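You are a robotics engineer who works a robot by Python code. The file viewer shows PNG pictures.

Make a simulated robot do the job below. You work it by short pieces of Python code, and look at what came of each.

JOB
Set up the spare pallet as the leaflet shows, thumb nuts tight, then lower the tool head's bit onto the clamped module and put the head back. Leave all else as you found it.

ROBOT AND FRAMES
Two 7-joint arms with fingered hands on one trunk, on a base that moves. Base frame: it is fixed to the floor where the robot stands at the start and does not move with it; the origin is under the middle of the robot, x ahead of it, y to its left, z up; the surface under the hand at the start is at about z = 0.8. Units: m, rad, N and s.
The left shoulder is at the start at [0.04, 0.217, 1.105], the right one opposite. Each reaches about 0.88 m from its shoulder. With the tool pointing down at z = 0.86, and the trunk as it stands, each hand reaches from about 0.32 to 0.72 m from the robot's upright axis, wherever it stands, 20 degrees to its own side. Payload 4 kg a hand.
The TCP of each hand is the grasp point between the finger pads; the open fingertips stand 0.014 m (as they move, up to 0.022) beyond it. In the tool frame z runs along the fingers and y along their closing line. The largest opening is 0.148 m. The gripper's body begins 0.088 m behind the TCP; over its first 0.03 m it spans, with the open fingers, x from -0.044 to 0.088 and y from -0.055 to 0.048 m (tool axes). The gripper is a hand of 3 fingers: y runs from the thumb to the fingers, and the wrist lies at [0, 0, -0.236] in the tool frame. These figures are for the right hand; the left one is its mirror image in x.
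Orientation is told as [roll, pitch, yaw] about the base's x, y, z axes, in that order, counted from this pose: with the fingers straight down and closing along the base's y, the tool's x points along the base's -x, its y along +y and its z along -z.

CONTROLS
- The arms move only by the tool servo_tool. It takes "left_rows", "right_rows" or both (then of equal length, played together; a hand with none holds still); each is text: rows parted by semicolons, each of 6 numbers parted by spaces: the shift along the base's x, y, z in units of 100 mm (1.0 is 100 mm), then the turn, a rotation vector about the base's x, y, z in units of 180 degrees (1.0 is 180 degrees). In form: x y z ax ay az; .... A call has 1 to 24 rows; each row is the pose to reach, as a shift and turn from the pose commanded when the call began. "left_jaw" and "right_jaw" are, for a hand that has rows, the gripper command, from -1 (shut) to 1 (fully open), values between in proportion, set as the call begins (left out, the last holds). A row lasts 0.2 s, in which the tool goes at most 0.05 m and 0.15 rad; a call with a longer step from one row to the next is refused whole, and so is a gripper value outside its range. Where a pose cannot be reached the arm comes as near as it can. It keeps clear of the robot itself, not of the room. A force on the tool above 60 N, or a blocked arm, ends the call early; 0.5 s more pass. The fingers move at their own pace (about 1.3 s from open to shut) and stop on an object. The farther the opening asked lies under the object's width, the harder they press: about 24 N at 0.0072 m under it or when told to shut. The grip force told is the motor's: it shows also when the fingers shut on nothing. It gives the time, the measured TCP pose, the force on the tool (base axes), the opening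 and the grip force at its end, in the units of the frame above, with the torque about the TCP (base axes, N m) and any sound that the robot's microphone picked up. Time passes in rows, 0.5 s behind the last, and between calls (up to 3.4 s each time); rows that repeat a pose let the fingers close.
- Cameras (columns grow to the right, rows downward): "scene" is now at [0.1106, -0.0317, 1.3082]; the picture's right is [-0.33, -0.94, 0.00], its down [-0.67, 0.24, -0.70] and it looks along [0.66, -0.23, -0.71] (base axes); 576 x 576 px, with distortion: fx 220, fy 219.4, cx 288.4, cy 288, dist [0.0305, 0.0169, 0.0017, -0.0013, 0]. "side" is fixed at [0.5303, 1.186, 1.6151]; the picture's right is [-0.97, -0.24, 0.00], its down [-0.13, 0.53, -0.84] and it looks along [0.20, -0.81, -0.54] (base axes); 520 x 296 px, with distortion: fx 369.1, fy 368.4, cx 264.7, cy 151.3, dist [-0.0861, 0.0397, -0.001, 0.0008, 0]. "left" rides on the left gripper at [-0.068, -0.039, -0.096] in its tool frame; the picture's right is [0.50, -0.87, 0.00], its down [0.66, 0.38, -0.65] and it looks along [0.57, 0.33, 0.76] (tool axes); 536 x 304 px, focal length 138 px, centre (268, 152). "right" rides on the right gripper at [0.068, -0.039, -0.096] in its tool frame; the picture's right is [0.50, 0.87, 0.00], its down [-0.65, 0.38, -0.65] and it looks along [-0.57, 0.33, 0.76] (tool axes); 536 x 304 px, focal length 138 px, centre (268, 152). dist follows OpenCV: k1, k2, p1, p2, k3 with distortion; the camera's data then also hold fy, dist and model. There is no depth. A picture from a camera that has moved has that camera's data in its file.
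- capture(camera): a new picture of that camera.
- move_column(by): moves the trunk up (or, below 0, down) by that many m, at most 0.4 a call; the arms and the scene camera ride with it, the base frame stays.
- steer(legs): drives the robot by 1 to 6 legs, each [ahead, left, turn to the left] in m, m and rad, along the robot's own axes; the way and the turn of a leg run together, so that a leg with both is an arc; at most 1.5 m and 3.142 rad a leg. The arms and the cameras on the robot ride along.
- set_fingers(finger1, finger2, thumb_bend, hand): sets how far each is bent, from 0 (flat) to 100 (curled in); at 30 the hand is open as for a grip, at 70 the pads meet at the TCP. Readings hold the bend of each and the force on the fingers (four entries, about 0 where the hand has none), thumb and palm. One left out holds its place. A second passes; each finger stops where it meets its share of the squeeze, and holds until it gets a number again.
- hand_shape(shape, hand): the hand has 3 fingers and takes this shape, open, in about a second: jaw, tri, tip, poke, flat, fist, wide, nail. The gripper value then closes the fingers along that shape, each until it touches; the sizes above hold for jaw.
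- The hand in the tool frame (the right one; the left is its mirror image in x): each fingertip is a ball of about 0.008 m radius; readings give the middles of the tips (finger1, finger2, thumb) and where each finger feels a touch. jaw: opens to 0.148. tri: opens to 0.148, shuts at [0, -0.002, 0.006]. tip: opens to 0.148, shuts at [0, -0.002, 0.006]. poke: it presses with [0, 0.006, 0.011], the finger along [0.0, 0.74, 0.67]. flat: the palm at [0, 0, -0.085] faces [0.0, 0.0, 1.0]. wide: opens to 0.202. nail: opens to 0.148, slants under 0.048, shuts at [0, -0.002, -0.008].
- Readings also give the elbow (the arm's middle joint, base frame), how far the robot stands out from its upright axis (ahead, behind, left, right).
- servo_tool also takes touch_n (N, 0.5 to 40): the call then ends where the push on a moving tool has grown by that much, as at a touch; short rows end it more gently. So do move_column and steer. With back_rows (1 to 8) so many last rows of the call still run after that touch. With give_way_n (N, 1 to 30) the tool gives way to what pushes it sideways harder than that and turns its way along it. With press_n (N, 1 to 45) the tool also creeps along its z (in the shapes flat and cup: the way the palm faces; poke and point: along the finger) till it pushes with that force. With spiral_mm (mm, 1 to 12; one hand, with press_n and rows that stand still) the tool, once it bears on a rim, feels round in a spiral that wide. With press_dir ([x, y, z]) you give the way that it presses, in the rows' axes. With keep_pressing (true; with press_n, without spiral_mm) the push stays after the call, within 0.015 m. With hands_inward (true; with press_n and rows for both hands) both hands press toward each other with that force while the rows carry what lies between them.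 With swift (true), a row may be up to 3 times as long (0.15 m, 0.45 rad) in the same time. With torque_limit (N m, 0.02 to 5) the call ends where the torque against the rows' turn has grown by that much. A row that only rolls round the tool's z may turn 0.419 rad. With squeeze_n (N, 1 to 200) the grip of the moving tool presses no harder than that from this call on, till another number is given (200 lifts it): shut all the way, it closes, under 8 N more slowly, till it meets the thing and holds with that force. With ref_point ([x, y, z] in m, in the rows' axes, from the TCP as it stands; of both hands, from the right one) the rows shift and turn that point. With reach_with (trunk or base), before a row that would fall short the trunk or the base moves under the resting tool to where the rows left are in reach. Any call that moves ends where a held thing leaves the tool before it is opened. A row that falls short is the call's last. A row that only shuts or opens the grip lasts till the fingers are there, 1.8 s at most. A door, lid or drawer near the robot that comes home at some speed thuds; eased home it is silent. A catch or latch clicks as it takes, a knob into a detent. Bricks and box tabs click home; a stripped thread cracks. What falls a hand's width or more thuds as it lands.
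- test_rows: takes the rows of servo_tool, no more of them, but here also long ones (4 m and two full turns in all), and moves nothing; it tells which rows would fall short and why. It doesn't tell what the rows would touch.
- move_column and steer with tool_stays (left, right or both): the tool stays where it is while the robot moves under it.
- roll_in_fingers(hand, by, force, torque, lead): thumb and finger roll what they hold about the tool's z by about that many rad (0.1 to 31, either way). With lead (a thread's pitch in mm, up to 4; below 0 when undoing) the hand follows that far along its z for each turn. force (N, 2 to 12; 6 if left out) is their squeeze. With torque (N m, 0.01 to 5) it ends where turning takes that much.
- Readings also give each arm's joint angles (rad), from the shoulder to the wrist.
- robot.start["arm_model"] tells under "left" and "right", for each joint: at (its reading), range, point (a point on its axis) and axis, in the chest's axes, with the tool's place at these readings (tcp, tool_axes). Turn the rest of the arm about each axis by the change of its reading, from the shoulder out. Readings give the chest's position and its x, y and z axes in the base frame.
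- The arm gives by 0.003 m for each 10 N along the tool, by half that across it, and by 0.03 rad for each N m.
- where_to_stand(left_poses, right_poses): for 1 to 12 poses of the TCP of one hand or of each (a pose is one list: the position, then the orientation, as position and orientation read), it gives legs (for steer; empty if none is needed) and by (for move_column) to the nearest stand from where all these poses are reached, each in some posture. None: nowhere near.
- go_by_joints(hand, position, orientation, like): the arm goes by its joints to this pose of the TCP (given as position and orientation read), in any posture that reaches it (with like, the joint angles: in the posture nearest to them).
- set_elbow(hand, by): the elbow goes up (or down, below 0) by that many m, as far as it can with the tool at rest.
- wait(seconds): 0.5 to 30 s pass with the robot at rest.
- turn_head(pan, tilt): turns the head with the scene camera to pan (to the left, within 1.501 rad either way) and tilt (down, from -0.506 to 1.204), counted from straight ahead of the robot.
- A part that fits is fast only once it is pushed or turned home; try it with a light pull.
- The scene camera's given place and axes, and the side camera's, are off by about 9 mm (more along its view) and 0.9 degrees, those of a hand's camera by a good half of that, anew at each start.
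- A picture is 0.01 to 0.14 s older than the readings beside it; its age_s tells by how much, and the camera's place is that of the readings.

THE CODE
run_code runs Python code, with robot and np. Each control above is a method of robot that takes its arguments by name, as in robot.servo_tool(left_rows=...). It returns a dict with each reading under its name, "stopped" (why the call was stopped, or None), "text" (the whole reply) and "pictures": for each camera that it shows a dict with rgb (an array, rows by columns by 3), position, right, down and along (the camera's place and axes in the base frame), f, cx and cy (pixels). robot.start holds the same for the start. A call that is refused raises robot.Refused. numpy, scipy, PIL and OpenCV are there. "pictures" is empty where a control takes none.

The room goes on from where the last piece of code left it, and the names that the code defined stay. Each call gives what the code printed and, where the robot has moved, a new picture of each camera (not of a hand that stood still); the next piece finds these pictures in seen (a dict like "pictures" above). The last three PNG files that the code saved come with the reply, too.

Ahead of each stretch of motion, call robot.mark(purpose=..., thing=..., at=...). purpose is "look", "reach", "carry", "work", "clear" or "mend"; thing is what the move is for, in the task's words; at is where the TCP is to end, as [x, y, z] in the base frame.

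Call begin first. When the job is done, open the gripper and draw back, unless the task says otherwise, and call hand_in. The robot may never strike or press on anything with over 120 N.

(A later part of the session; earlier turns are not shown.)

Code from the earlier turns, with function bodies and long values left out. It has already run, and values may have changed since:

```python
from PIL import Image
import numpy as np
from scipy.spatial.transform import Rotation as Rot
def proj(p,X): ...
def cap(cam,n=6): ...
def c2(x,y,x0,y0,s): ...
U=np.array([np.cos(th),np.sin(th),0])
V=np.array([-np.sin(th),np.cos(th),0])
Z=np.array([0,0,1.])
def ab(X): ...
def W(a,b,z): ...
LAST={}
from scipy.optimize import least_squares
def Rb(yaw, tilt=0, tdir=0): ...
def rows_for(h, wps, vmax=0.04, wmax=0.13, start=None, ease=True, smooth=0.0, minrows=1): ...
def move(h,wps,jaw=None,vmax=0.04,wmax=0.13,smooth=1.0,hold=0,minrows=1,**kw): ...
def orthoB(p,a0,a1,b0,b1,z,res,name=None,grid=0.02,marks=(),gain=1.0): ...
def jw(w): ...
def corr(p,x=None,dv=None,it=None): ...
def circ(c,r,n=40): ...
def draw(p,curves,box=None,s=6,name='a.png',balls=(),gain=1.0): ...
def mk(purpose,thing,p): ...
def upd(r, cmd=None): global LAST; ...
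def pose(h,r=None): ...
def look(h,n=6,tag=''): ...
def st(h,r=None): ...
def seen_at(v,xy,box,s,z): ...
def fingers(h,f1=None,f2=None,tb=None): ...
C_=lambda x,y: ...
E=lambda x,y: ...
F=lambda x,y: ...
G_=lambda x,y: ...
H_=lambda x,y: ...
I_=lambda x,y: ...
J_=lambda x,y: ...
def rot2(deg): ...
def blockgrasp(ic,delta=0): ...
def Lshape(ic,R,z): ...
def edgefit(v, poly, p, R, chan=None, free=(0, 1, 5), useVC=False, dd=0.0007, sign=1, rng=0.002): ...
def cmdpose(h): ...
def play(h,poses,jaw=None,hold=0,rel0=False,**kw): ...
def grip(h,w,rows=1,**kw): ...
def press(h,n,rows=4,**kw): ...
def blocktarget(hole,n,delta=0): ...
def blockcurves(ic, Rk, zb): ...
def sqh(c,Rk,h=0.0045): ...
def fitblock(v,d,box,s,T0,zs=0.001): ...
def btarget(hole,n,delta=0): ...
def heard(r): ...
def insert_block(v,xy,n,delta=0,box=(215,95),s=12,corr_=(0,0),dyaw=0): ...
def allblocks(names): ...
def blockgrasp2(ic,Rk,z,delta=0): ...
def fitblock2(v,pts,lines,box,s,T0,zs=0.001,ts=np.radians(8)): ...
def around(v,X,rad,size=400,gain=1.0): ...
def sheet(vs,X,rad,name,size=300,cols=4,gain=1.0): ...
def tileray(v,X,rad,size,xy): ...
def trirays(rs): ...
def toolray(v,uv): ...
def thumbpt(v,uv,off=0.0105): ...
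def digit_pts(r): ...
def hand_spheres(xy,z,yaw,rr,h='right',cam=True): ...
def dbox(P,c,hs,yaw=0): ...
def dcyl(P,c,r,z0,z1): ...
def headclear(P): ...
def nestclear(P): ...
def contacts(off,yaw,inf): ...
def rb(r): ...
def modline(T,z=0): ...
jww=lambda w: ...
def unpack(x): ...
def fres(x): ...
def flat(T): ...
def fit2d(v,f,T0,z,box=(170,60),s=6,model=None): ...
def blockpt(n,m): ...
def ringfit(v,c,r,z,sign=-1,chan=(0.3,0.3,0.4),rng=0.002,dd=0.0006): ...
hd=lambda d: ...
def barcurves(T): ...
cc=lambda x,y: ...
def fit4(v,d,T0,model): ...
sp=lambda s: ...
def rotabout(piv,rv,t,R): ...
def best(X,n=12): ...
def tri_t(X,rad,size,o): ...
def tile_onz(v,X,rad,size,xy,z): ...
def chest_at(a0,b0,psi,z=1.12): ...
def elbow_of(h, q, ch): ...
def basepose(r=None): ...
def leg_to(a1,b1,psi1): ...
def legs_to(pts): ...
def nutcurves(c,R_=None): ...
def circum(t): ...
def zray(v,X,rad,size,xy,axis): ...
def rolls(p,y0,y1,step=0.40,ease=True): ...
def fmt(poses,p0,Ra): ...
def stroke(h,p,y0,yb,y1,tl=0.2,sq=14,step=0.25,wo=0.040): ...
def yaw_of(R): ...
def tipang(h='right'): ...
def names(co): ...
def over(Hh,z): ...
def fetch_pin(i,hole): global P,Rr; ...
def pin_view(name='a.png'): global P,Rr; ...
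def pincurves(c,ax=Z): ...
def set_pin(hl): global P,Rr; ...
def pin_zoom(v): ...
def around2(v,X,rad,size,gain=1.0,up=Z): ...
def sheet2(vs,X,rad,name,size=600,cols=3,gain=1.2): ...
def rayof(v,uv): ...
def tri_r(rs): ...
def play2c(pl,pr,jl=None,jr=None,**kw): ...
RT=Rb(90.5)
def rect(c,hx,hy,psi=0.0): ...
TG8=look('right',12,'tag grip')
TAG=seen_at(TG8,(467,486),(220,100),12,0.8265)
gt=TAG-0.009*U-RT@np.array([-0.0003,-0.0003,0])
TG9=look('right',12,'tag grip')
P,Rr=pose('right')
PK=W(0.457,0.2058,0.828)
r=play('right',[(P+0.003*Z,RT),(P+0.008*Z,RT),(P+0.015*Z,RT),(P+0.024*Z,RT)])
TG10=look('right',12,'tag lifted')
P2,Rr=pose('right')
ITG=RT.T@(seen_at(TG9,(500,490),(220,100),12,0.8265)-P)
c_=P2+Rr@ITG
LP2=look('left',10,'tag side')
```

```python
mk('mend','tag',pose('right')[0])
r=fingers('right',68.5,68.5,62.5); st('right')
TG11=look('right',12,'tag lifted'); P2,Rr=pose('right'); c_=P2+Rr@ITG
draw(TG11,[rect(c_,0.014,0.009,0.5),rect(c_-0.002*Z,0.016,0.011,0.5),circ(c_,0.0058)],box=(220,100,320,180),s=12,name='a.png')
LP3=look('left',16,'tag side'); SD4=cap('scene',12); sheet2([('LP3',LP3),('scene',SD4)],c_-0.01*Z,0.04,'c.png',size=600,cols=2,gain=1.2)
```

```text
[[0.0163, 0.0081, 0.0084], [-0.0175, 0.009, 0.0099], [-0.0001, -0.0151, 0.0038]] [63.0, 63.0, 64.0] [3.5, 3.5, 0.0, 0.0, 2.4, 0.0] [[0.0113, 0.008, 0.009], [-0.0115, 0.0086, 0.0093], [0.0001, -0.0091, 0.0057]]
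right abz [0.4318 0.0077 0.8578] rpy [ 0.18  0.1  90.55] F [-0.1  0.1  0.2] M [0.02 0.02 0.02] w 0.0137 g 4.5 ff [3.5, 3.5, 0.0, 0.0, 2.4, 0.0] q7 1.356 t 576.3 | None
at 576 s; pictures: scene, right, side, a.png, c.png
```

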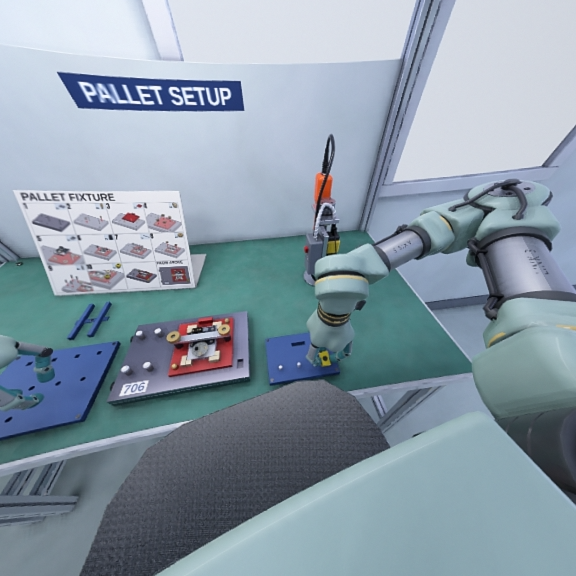

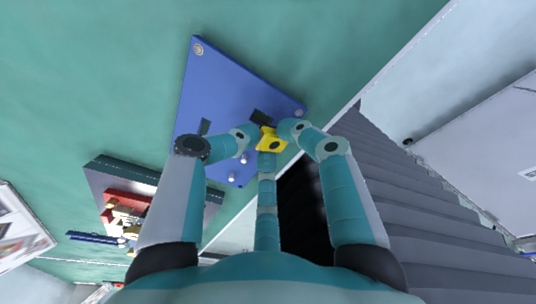

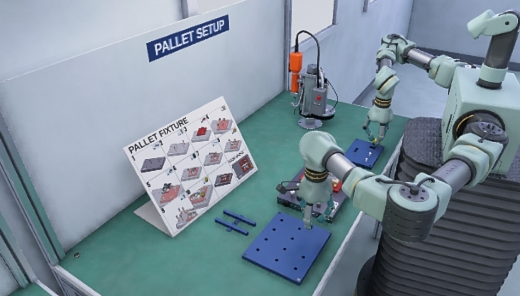

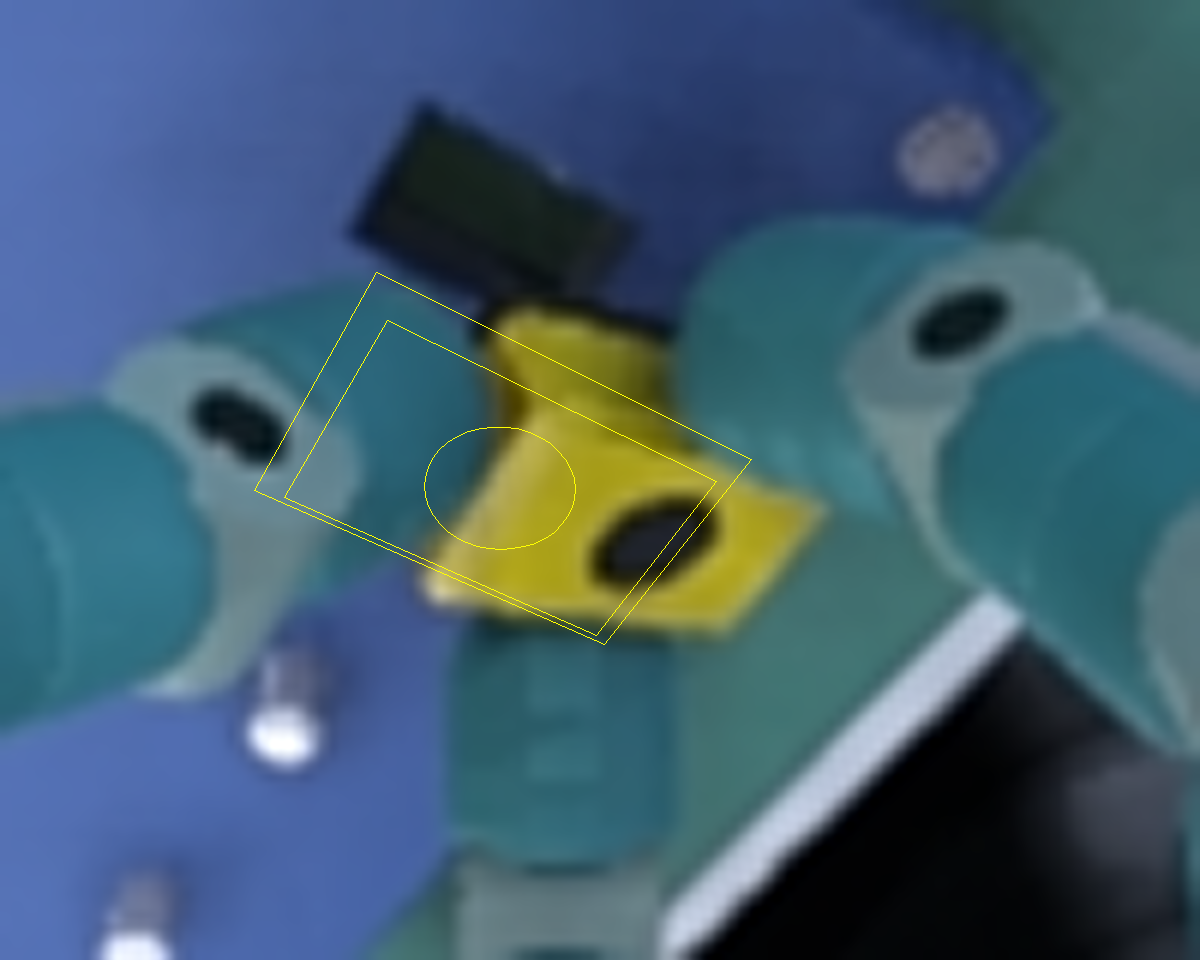

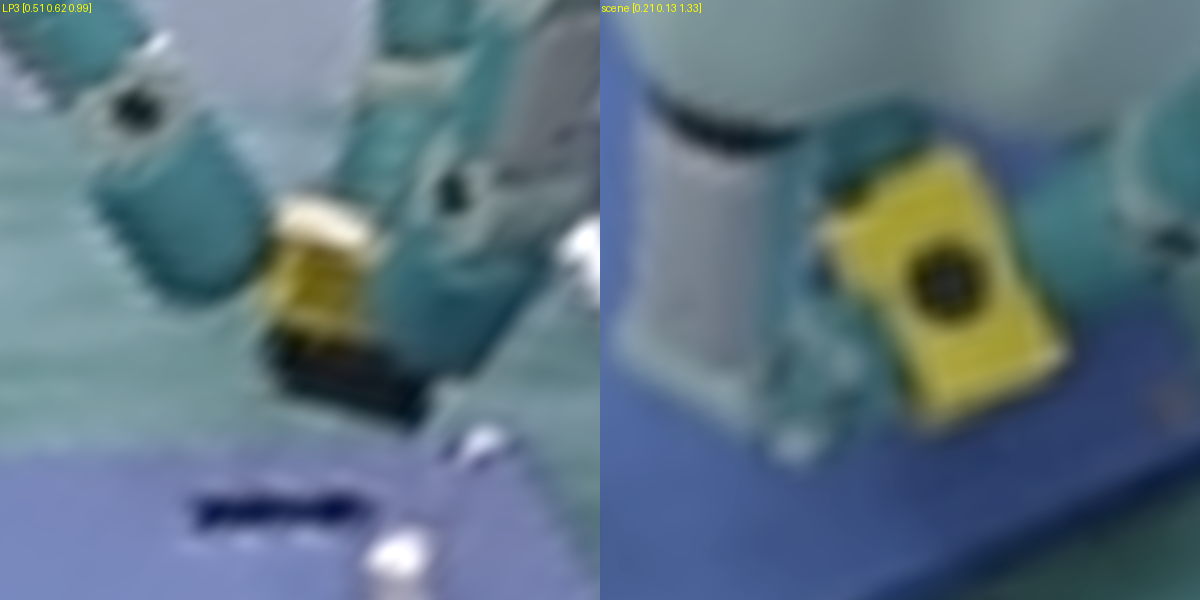

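```python
a=draw(TG11,[],box=(250,118,295,158),s=24,name='a.png',gain=1.4)
Xc=c_-0.01*Z
sheet2([('LP3',LP3),('LP2',LP2)],Xc,0.03,'c.png',size=700,cols=2,gain=1.3)
```

```text
at 576 s; pictures: a.png, c.png
```

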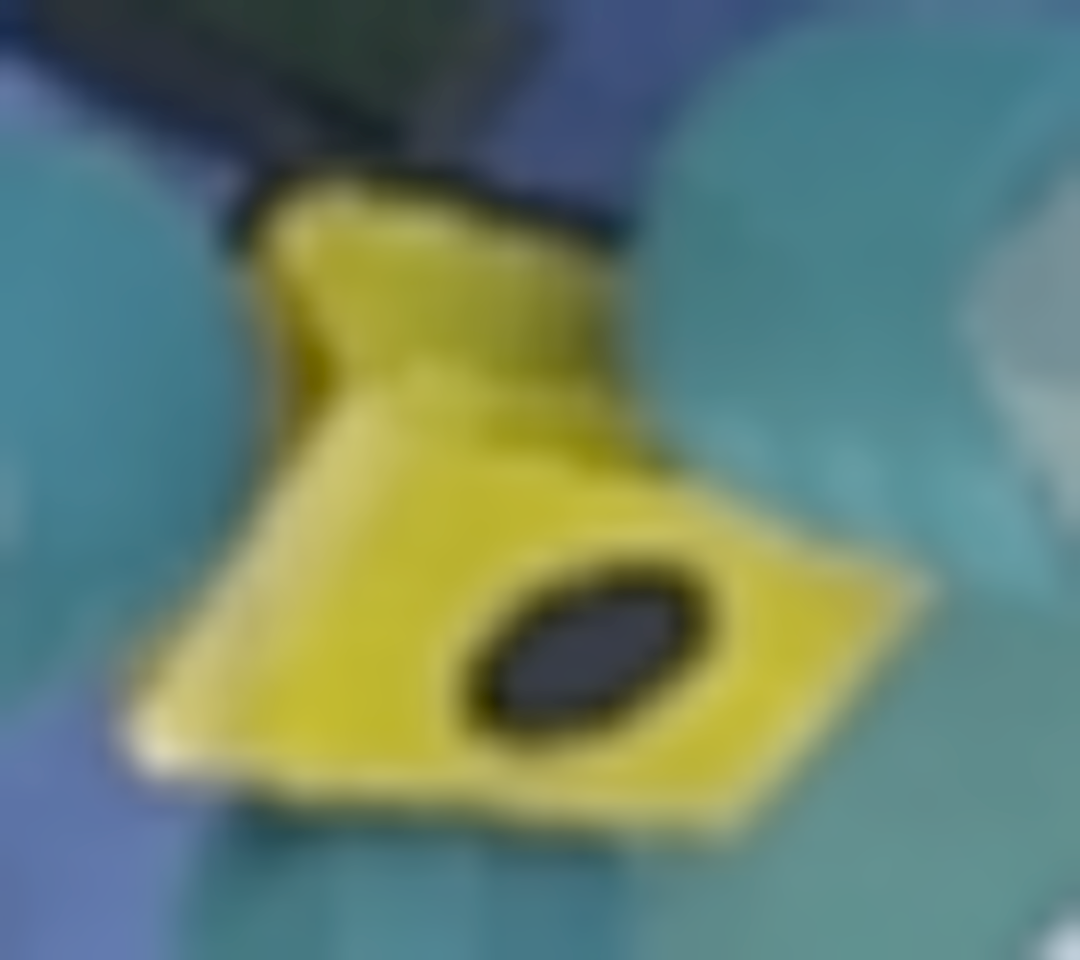

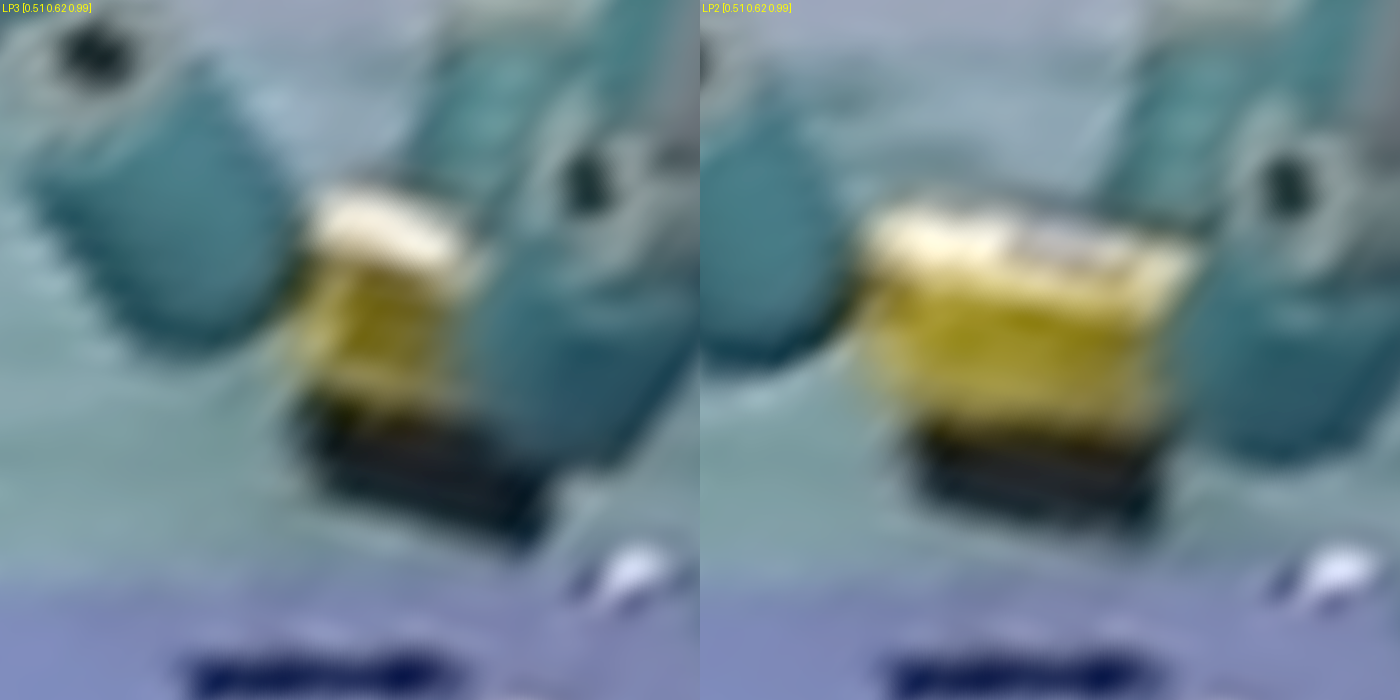

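```python
TMOD={'FR':(-.014,-.009,0),'FL':(-.014,.009,0),'BR':(.014,-.009,0),'BL':(.014,.009,0),'C':(0,0,0),'BRb':(.015,-.010,-.0125),'fF':(-.0105,.0065,-.0205),'fB':(.0105,.0065,-.0205)}
def tagcurves(c,R_):
    L=lambda pts:np.array([c+R_@np.array(p_) for p_ in pts]); t_=np.linspace(0,2*np.pi,30)
    sq=lambda hx,hy,z:[(hx,hy,z),(hx,-hy,z),(-hx,-hy,z),(-hx,hy,z),(hx,hy,z)]
    oc=lambda z:[(.016,.009,z),(.016,-.009,z),(.014,-.011,z),(-.014,-.011,z),(-.016,-.009,z),(-.016,.009,z),(-.014,.011,z),(.014,.011,z),(.016,.009,z)]
    return [L(sq(.014,.009,0)),L(oc(-.002)),L(oc(-.0125)),L(sq(.0105,.0065,-.0205)),L([(.0058*np.cos(a_),.0058*np.sin(a_),0) for a_ in t_])]
qv=corr(TG11,None,np.zeros(6))
obs={'FR':(935,585),'FL':(738,835),'BR':(415,438),'C':(588,655),'BRb':(300,195)}
uv=np.array([c2(*obs[k],250,118,24) for k in obs]); Mm=np.array([TMOD[k] for k in obs])
ra=tileray(LP3,Xc,0.03,700,(530,550)); rb_=tileray(LP3,Xc,0.03,700,(318,493))
def Tt(x_): return c_+x_[:3],Rot.from_rotvec(x_[3:]).as_matrix()@rot2(0.5)
def g_(x_):
    c,R_=Tt(x_); e=[(proj(qv,c+Mm@R_.T)-uv).ravel()/0.5]
    d=[np.cross(c+R_@np.array(TMOD[k])-o,e_) for k,(o,e_) in (('fF',ra),('fB',rb_))]
    e.append((d[0]-d[1])/0.0005); e.append((d[0]+d[1])/0.003); return np.concatenate(e)
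so=least_squares(g_,np.r_[-0.013*U,-0.28*V],x_scale=0.001); ct,Rt_=Tt(so.x); print(ab(ct),np.degrees(ab(so.x[3:])).round(1),so.fun.round(1))
draw(TG11,tagcurves(ct,Rt_),box=(250,118,295,158),s=24,name='a.png',gain=1.4)
P,Rr=pose('right'); print(ab(P),[ab(Rt_.T@(P+Rr@np.array(t_)-ct)@np.eye(3)) if False else (Rt_.T@(P+Rr@np.array(t_)-ct)).round(4) for t_ in LAST['right_fingertips']])
```

```text
[0.4234 0.0103 0.8487] [ -3.  -18.9   1.4] [ 2.2 -1.3 -0.9  0.2 -1.4  0.4 -0.8  0.3  0.7 -0.1 -1.9  0.   2.8 -0.2 -0.3  1.6]
[0.4318 0.0077 0.8578] [array([-0.0001, -0.019 , -0.0003]), array([-0.0004,  0.0148,  0.0002]), array([ 0.0238, -0.0032, -0.0028])]
at 576 s; pictures: a.png
```

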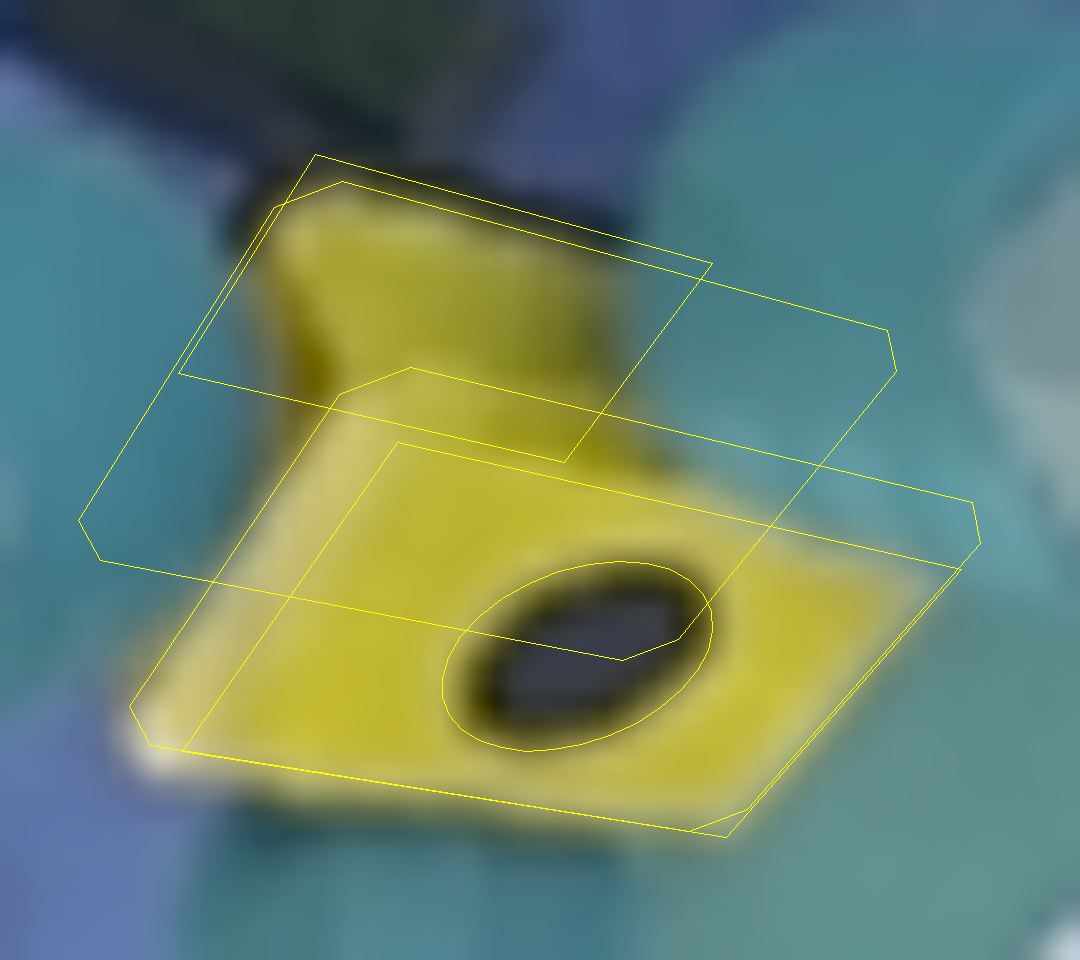

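```python
P,Rr=pose('right'); ct=W(0.425,0.0078,0.8522); ITG=Rr.T@(ct-P)
R18=Rb(90.5,18,180); dest=W(0.474,0.003,0.8345+0.003); pd=dest-R18@ITG; print(ab(pd))
mk('mend','tag',pd-0.003*Z)
wps=[(pd+0.012*Z-0.008*U,Rb(90.5,16,180)),(pd,R18)]
t=robot.test_rows(right_rows=fmt(rows_for('right',wps,vmax=0.015,wmax=0.08,smooth=0.6),*pose('right'))); print(t['text'][:200])
r=move('right',wps,vmax=0.015,wmax=0.08,smooth=0.6); st('right',r)
TG12=look('right',12,'tag down'); LP4=look('left',16,'tag side'); P,Rr=pose('right'); c_=P+Rr@ITG
draw(TG12,tagcurves(c_,rot2(0.5)),box=(235,105,305,165),s=16,name='a.png',gain=1.2)
sheet2([('LP4',LP4)],c_-0.012*Z,0.03,'c.png',size=700,cols=1,gain=1.3)
```

```text
[0.4822 0.0029 0.8408]
every row is in reach
right fingertips at the last pose, as now bent (base frame): [[0.449, -0.147, 0.834], [0.457, -0.115, 0.834], [0.476, -0.138, 0.832]]
right abz [0.4822 0.0032 0.8406] rpy [17.94 -0.25 90.51] F [ 1.4 -0.6  2.7] M [-0.02  0.06  0.02] w 0.0136 g 5.4 ff [4.5, 4.2, 0.1, 0.0, 2.5, 0.0] q7 0.846 t 578.0 | None
at 578 s; pictures: scene, right, side, a.png, c.png
```

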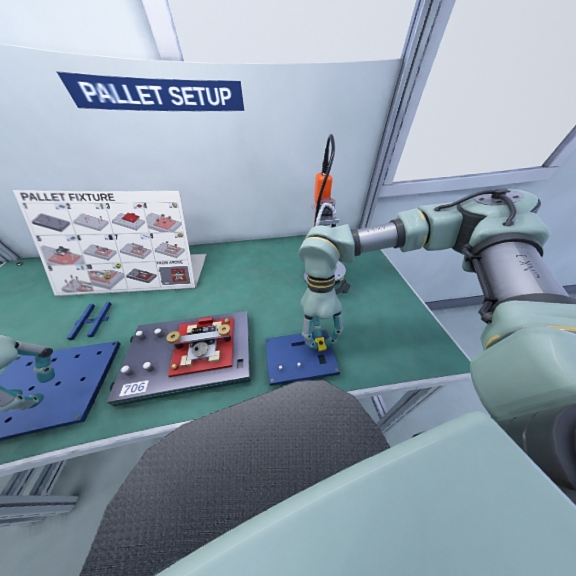

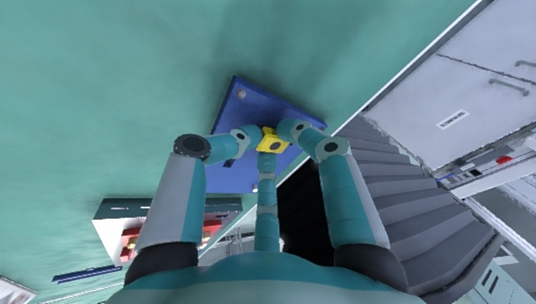

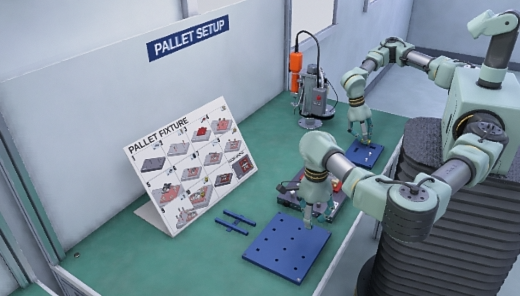

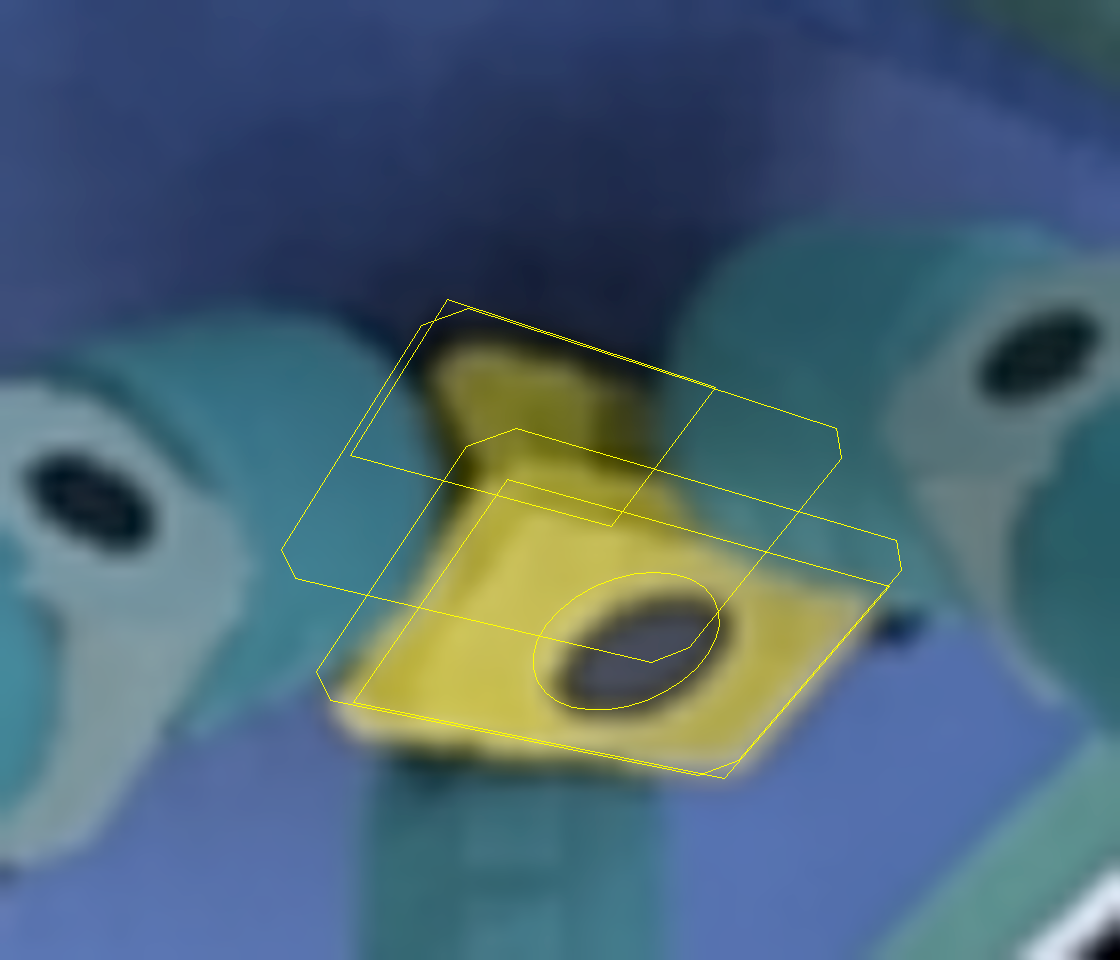

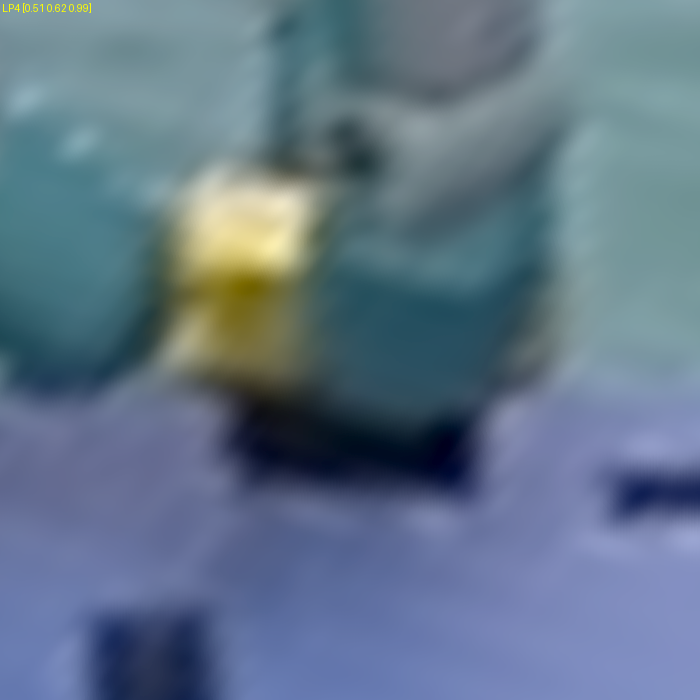

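```python
P,Rr=pose('right'); TAG=W(0.4735,0.003,0.836)
hv=TAG-0.021*U; hv[2]=0.858
ps=[(P+0.001*Z,Rr)]+rows_for('right',[(P+0.016*Z,Rb(90.5,14,180)),(hv,RT)],start=(P+0.001*Z,Rr),vmax=0.014,wmax=0.09,smooth=0.6)
r=play('right',ps,jaw=jw(0.046)); st('right',r)
TG13=look('right',12,'tag standing'); LP5=look('left',16,'tag side')
a=orthoB(corr(TG13,None,np.zeros(6)),0.444,0.504,-0.027,0.033,0.836,0.0001,grid=0.01,name='a.png')
sheet2([('LP5',LP5)],TAG-0.012*Z,0.03,'c.png',size=700,cols=1,gain=1.3)
```

```text
right abz [0.4522 0.0015 0.8594] rpy [-0.42 -0.1  90.4 ] F [ 0.2 -0.6 -0.5] M [0.01 0.02 0.01] w 0.048 g 0.0 ff [0.0, 0.0, 0.0, 0.0, 0.1, 0.1] q7 1.276 t 580.4 | None
at 580 s; pictures: scene, right, side, a.png, c.png
```

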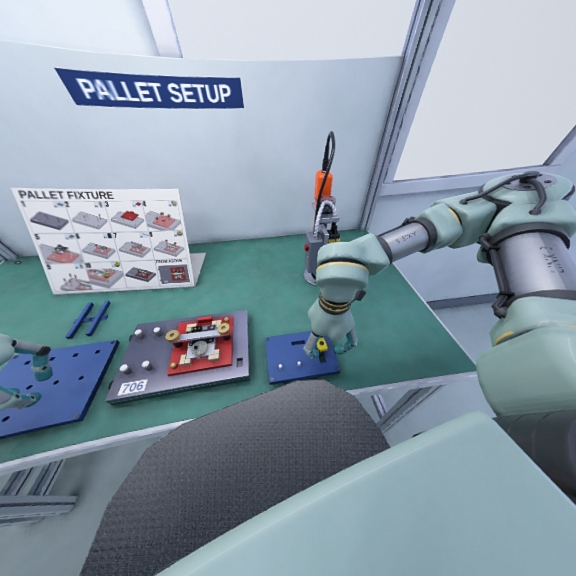

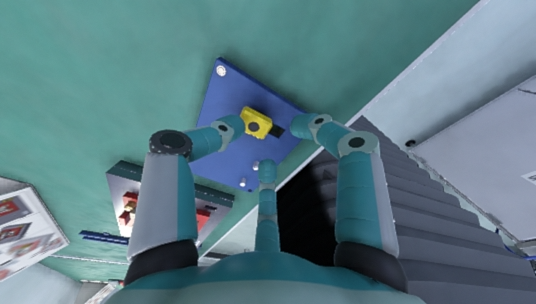

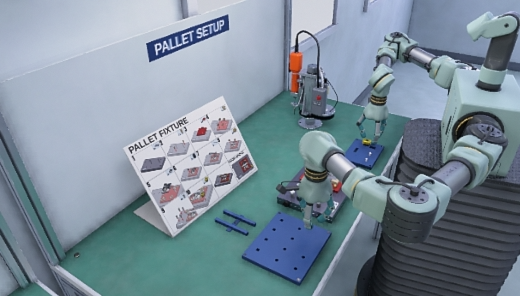

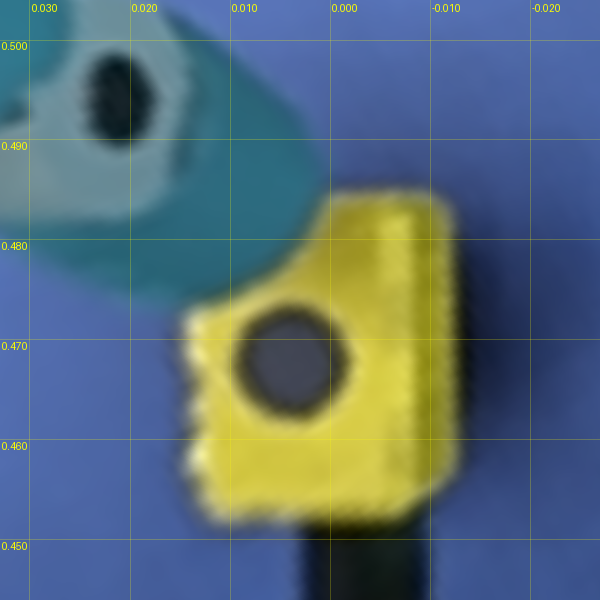

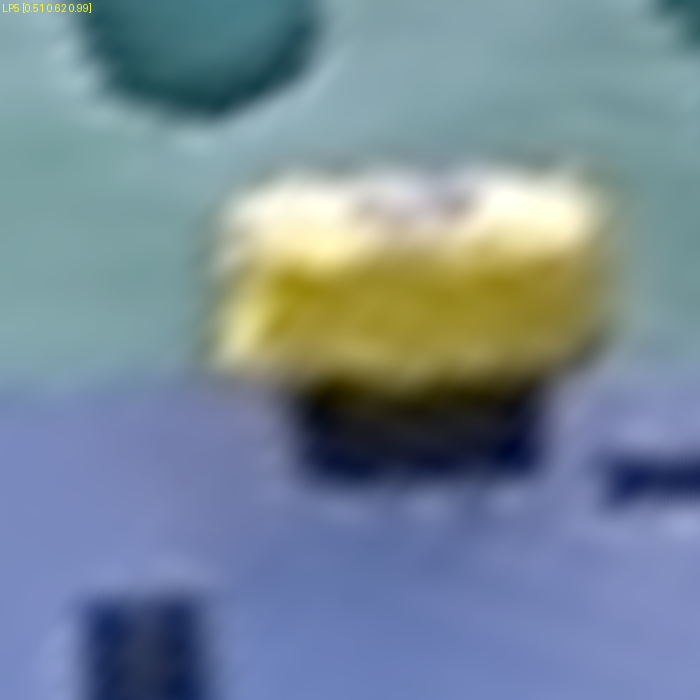

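```python
TAG=seen_at(TG13,(0,0),(0,0),1,0.8365)*0+W(0.468,0.0035,0.8365)
r=fingers('right',69.5,69.5,round(rb(0.05),1))
P,Rr=pose('right'); Tp=np.array(LAST['right_fingertips']); mid=(Tp[0]+Tp[1])/2; print(mid)
RT=Rb(90.3); gt=TAG-(0.016+0.008+0.002)*U-RT@(mid*[1,1,0]); gt[2]=0.8368; print(ab(gt))
mk('reach','tag',gt)
r=move('right',[(gt+0.015*Z,RT),(gt,RT)],vmax=0.012,smooth=0.5); st('right',r)
TG14=look('right',12,'tag pre'); LP6=look('left',16,'tag side'); P,Rr=pose('right')
draw(TG14,tagcurves(TAG,rot2(0.2)),box=(225,100,305,165),s=14,name='a.png',gain=1.2)
sheet2([('LP6',LP6)],TAG-0.012*Z,0.04,'c.png',size=700,cols=1,gain=1.3); print([ab(P+Rr@np.array(t_)-TAG) for t_ in LAST['right_fingertips']])
```

```text
[[0.0109, 0.0056, 0.0065], [-0.0117, 0.0068, 0.0076], [0.0003, -0.049, 0.0069]] [67.0, 66.0, 47.0] [0.1, 0.0, 0.1, 0.0, 0.0, 0.0] None
[-0.0004   0.0062   0.00705]
[0.4482 0.0031 0.8368]
right abz [0.4483 0.0034 0.8369] rpy [ 0.06 -0.07 90.35] F [ 0.3 -0.   1.5] M [-0.   -0.02  0.  ] w 0.0409 g 0.2 ff [0.1, 0.1, 0.0, 0.0, 0.1, 0.1] q7 1.306 t 583.1 | None
[array([-0.0252, -0.0092, -0.0052]), array([-0.0247,  0.0086, -0.0056]), array([ 0.0293, -0.0001, -0.0066])]
at 583 s; pictures: scene, right, side, a.png, c.png
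```

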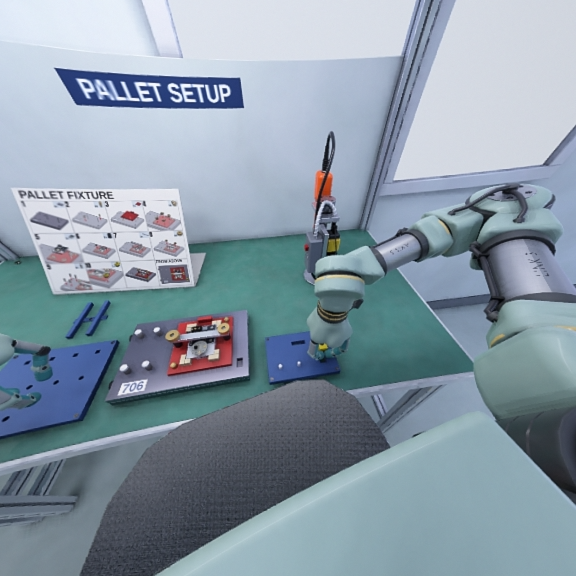

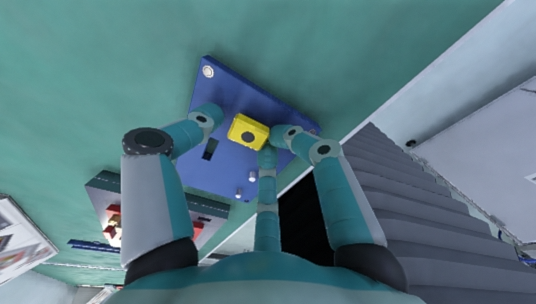

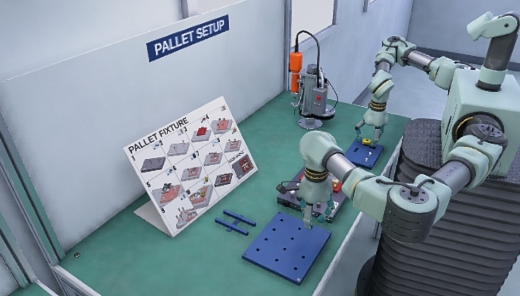

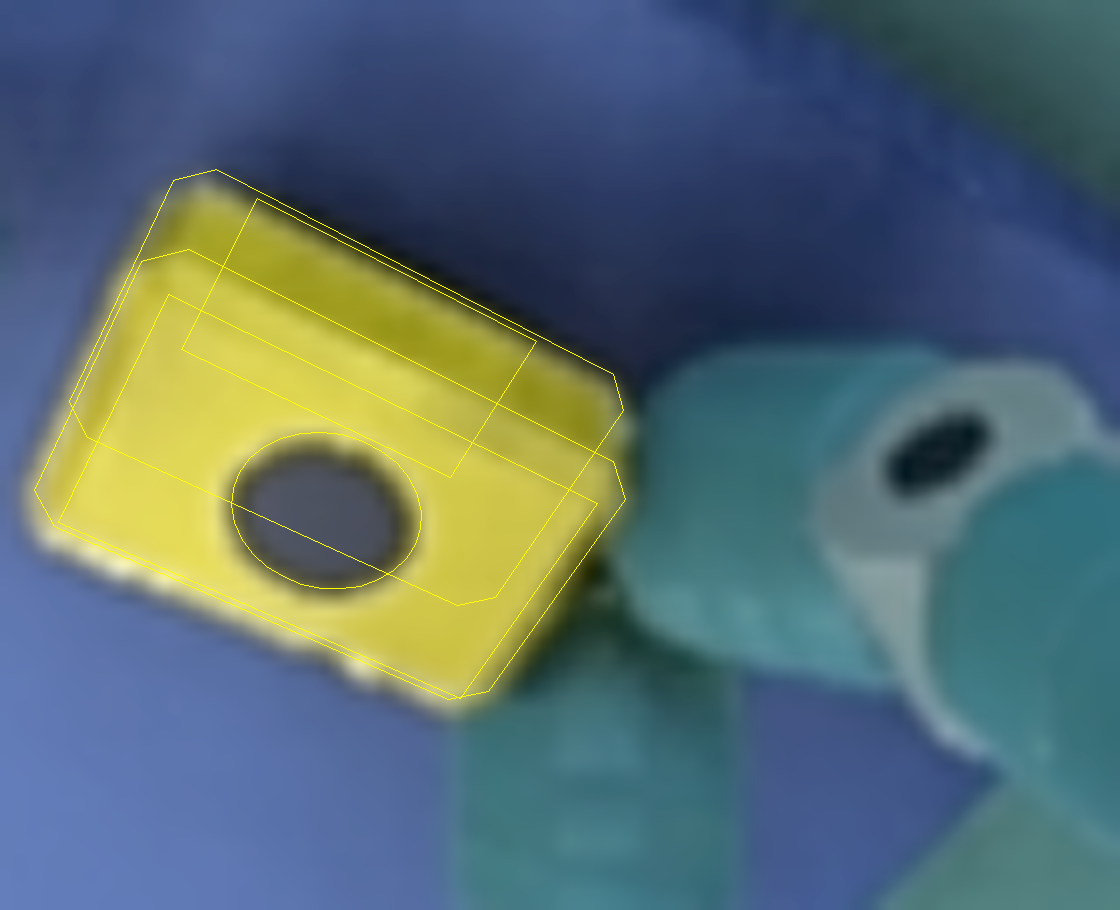

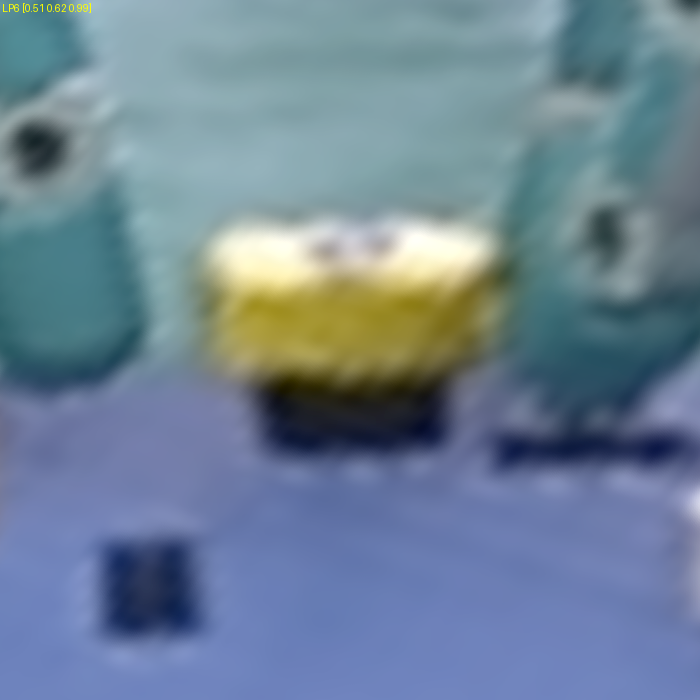

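```python
r=fingers('right',71,71,54); st('right')
TG15=look('right',12,'tag grip'); LP7=look('left',16,'tag side'); P,Rr=pose('right')
draw(TG15,tagcurves(TAG,rot2(0.2)),box=(225,100,305,165),s=14,name='a.png',gain=1.2)
sheet2([('LP7',LP7)],TAG-0.012*Z,0.04,'c.png',size=700,cols=1,gain=1.3); print([ab(P+Rr@np.array(t_)-TAG) for t_ in LAST['right_fingertips']])
```

```text
[[0.007, 0.0053, 0.0049], [-0.0068, 0.0037, 0.0053], [0.0, -0.0388, 0.006]] [70.0, 70.0, 54.0] [6.5, 8.2, 0.0, 0.0, 10.4, 0.0] [[0.0054, 0.0011, 0.0051], [-0.0056, -0.0008, 0.0043], [0.0004, -0.032, 0.0055]]
right abz [0.4483 0.0035 0.8369] rpy [ 0.12 -0.1  90.38] F [ 0.5 -0.3  0.4] M [-0.02  0.03  0.  ] w 0.0286 g 12.5 ff [6.5, 8.2, 0.0, 0.0, 10.4, 0.0] q7 1.306 t 584.2 | None
[array([-0.0249, -0.007 , -0.0045]), array([-0.0234,  0.0068, -0.0049]), array([ 0.0191,  0.0003, -0.0057])]
at 584 s; pictures: scene, right, side, a.png, c.png
```

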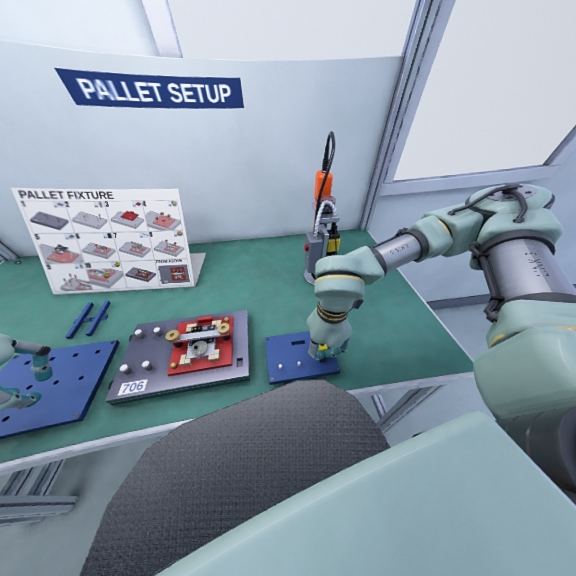

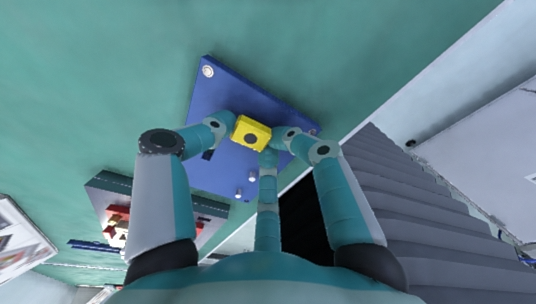

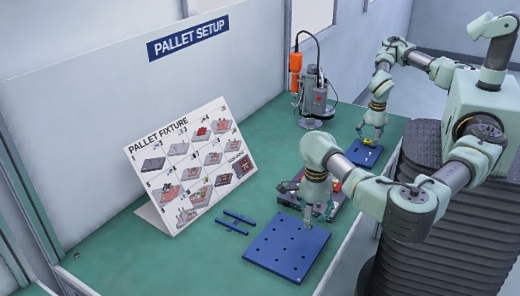

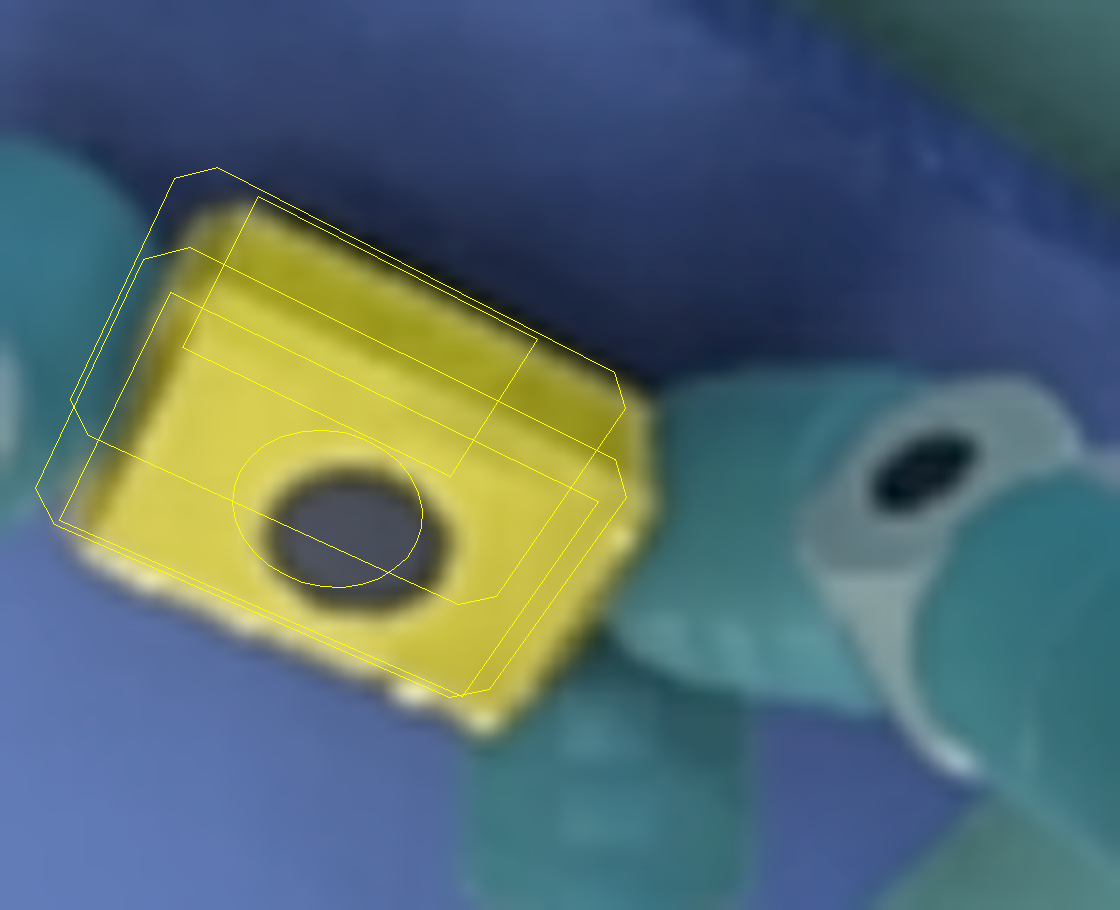

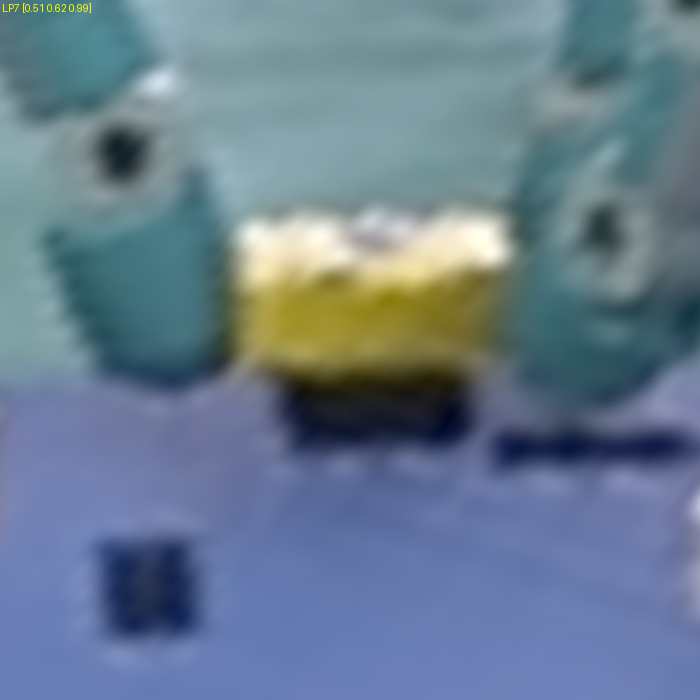

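```python
ct=seen_at(TG15,(358,542),(225,100),14,0.837); ITG=Rr.T@(ct-P); print(ab(ct),ITG)
RK=Rb(90.6); ph=PK-RK@(ITG*[1,1,0]); ph[2]=0.864; print(ab(ph))
mk('carry','tag',ph-0.023*Z)
ps=[(P+0.006*Z,RT)]+rows_for('right',[(P+0.034*Z,RT),(ph+0.008*Z,RK),(ph,RK)],start=(P+0.006*Z,RT),vmax=0.035,smooth=0.6)
r=play('right',ps,hold=1); st('right',r)
TG16=look('right',16,'tag hover'); LP8=look('left',16,'tag side'); P,Rr=pose('right'); c_=P+Rr@ITG
a=draw(TG16,[],box=(230,100,290,160),s=14,name=None,gain=1.5); b=draw(TG16,tagcurves(c_,rot2(0.5))+[rect(PK,0.011,0.007,0.5)],box=(230,100,290,160),s=14,name=None,gain=1.5); Image.fromarray(np.hstack([a,b])).save('a.png')
sheet2([('LP8',LP8)],c_-0.012*Z,0.04,'c.png',size=700,cols=1,gain=1.3)
```

```text
[0.4655 0.0043 0.837 ] [-0.00067421 -0.01717666 -0.00017751]
[0.4398 0.2049 0.864 ]
right abz [0.4397 0.2053 0.8635] rpy [ 0.08  0.08 90.53] F [-0.8 -0.1 -0.9] M [-0.04  0.03  0.03] w 0.0285 g 13.1 ff [6.7, 8.4, 0.0, 0.1, 10.5, 0.0] q7 1.522 t 586.6 | None
at 587 s; pictures: scene, right, side, a.png, c.png
```

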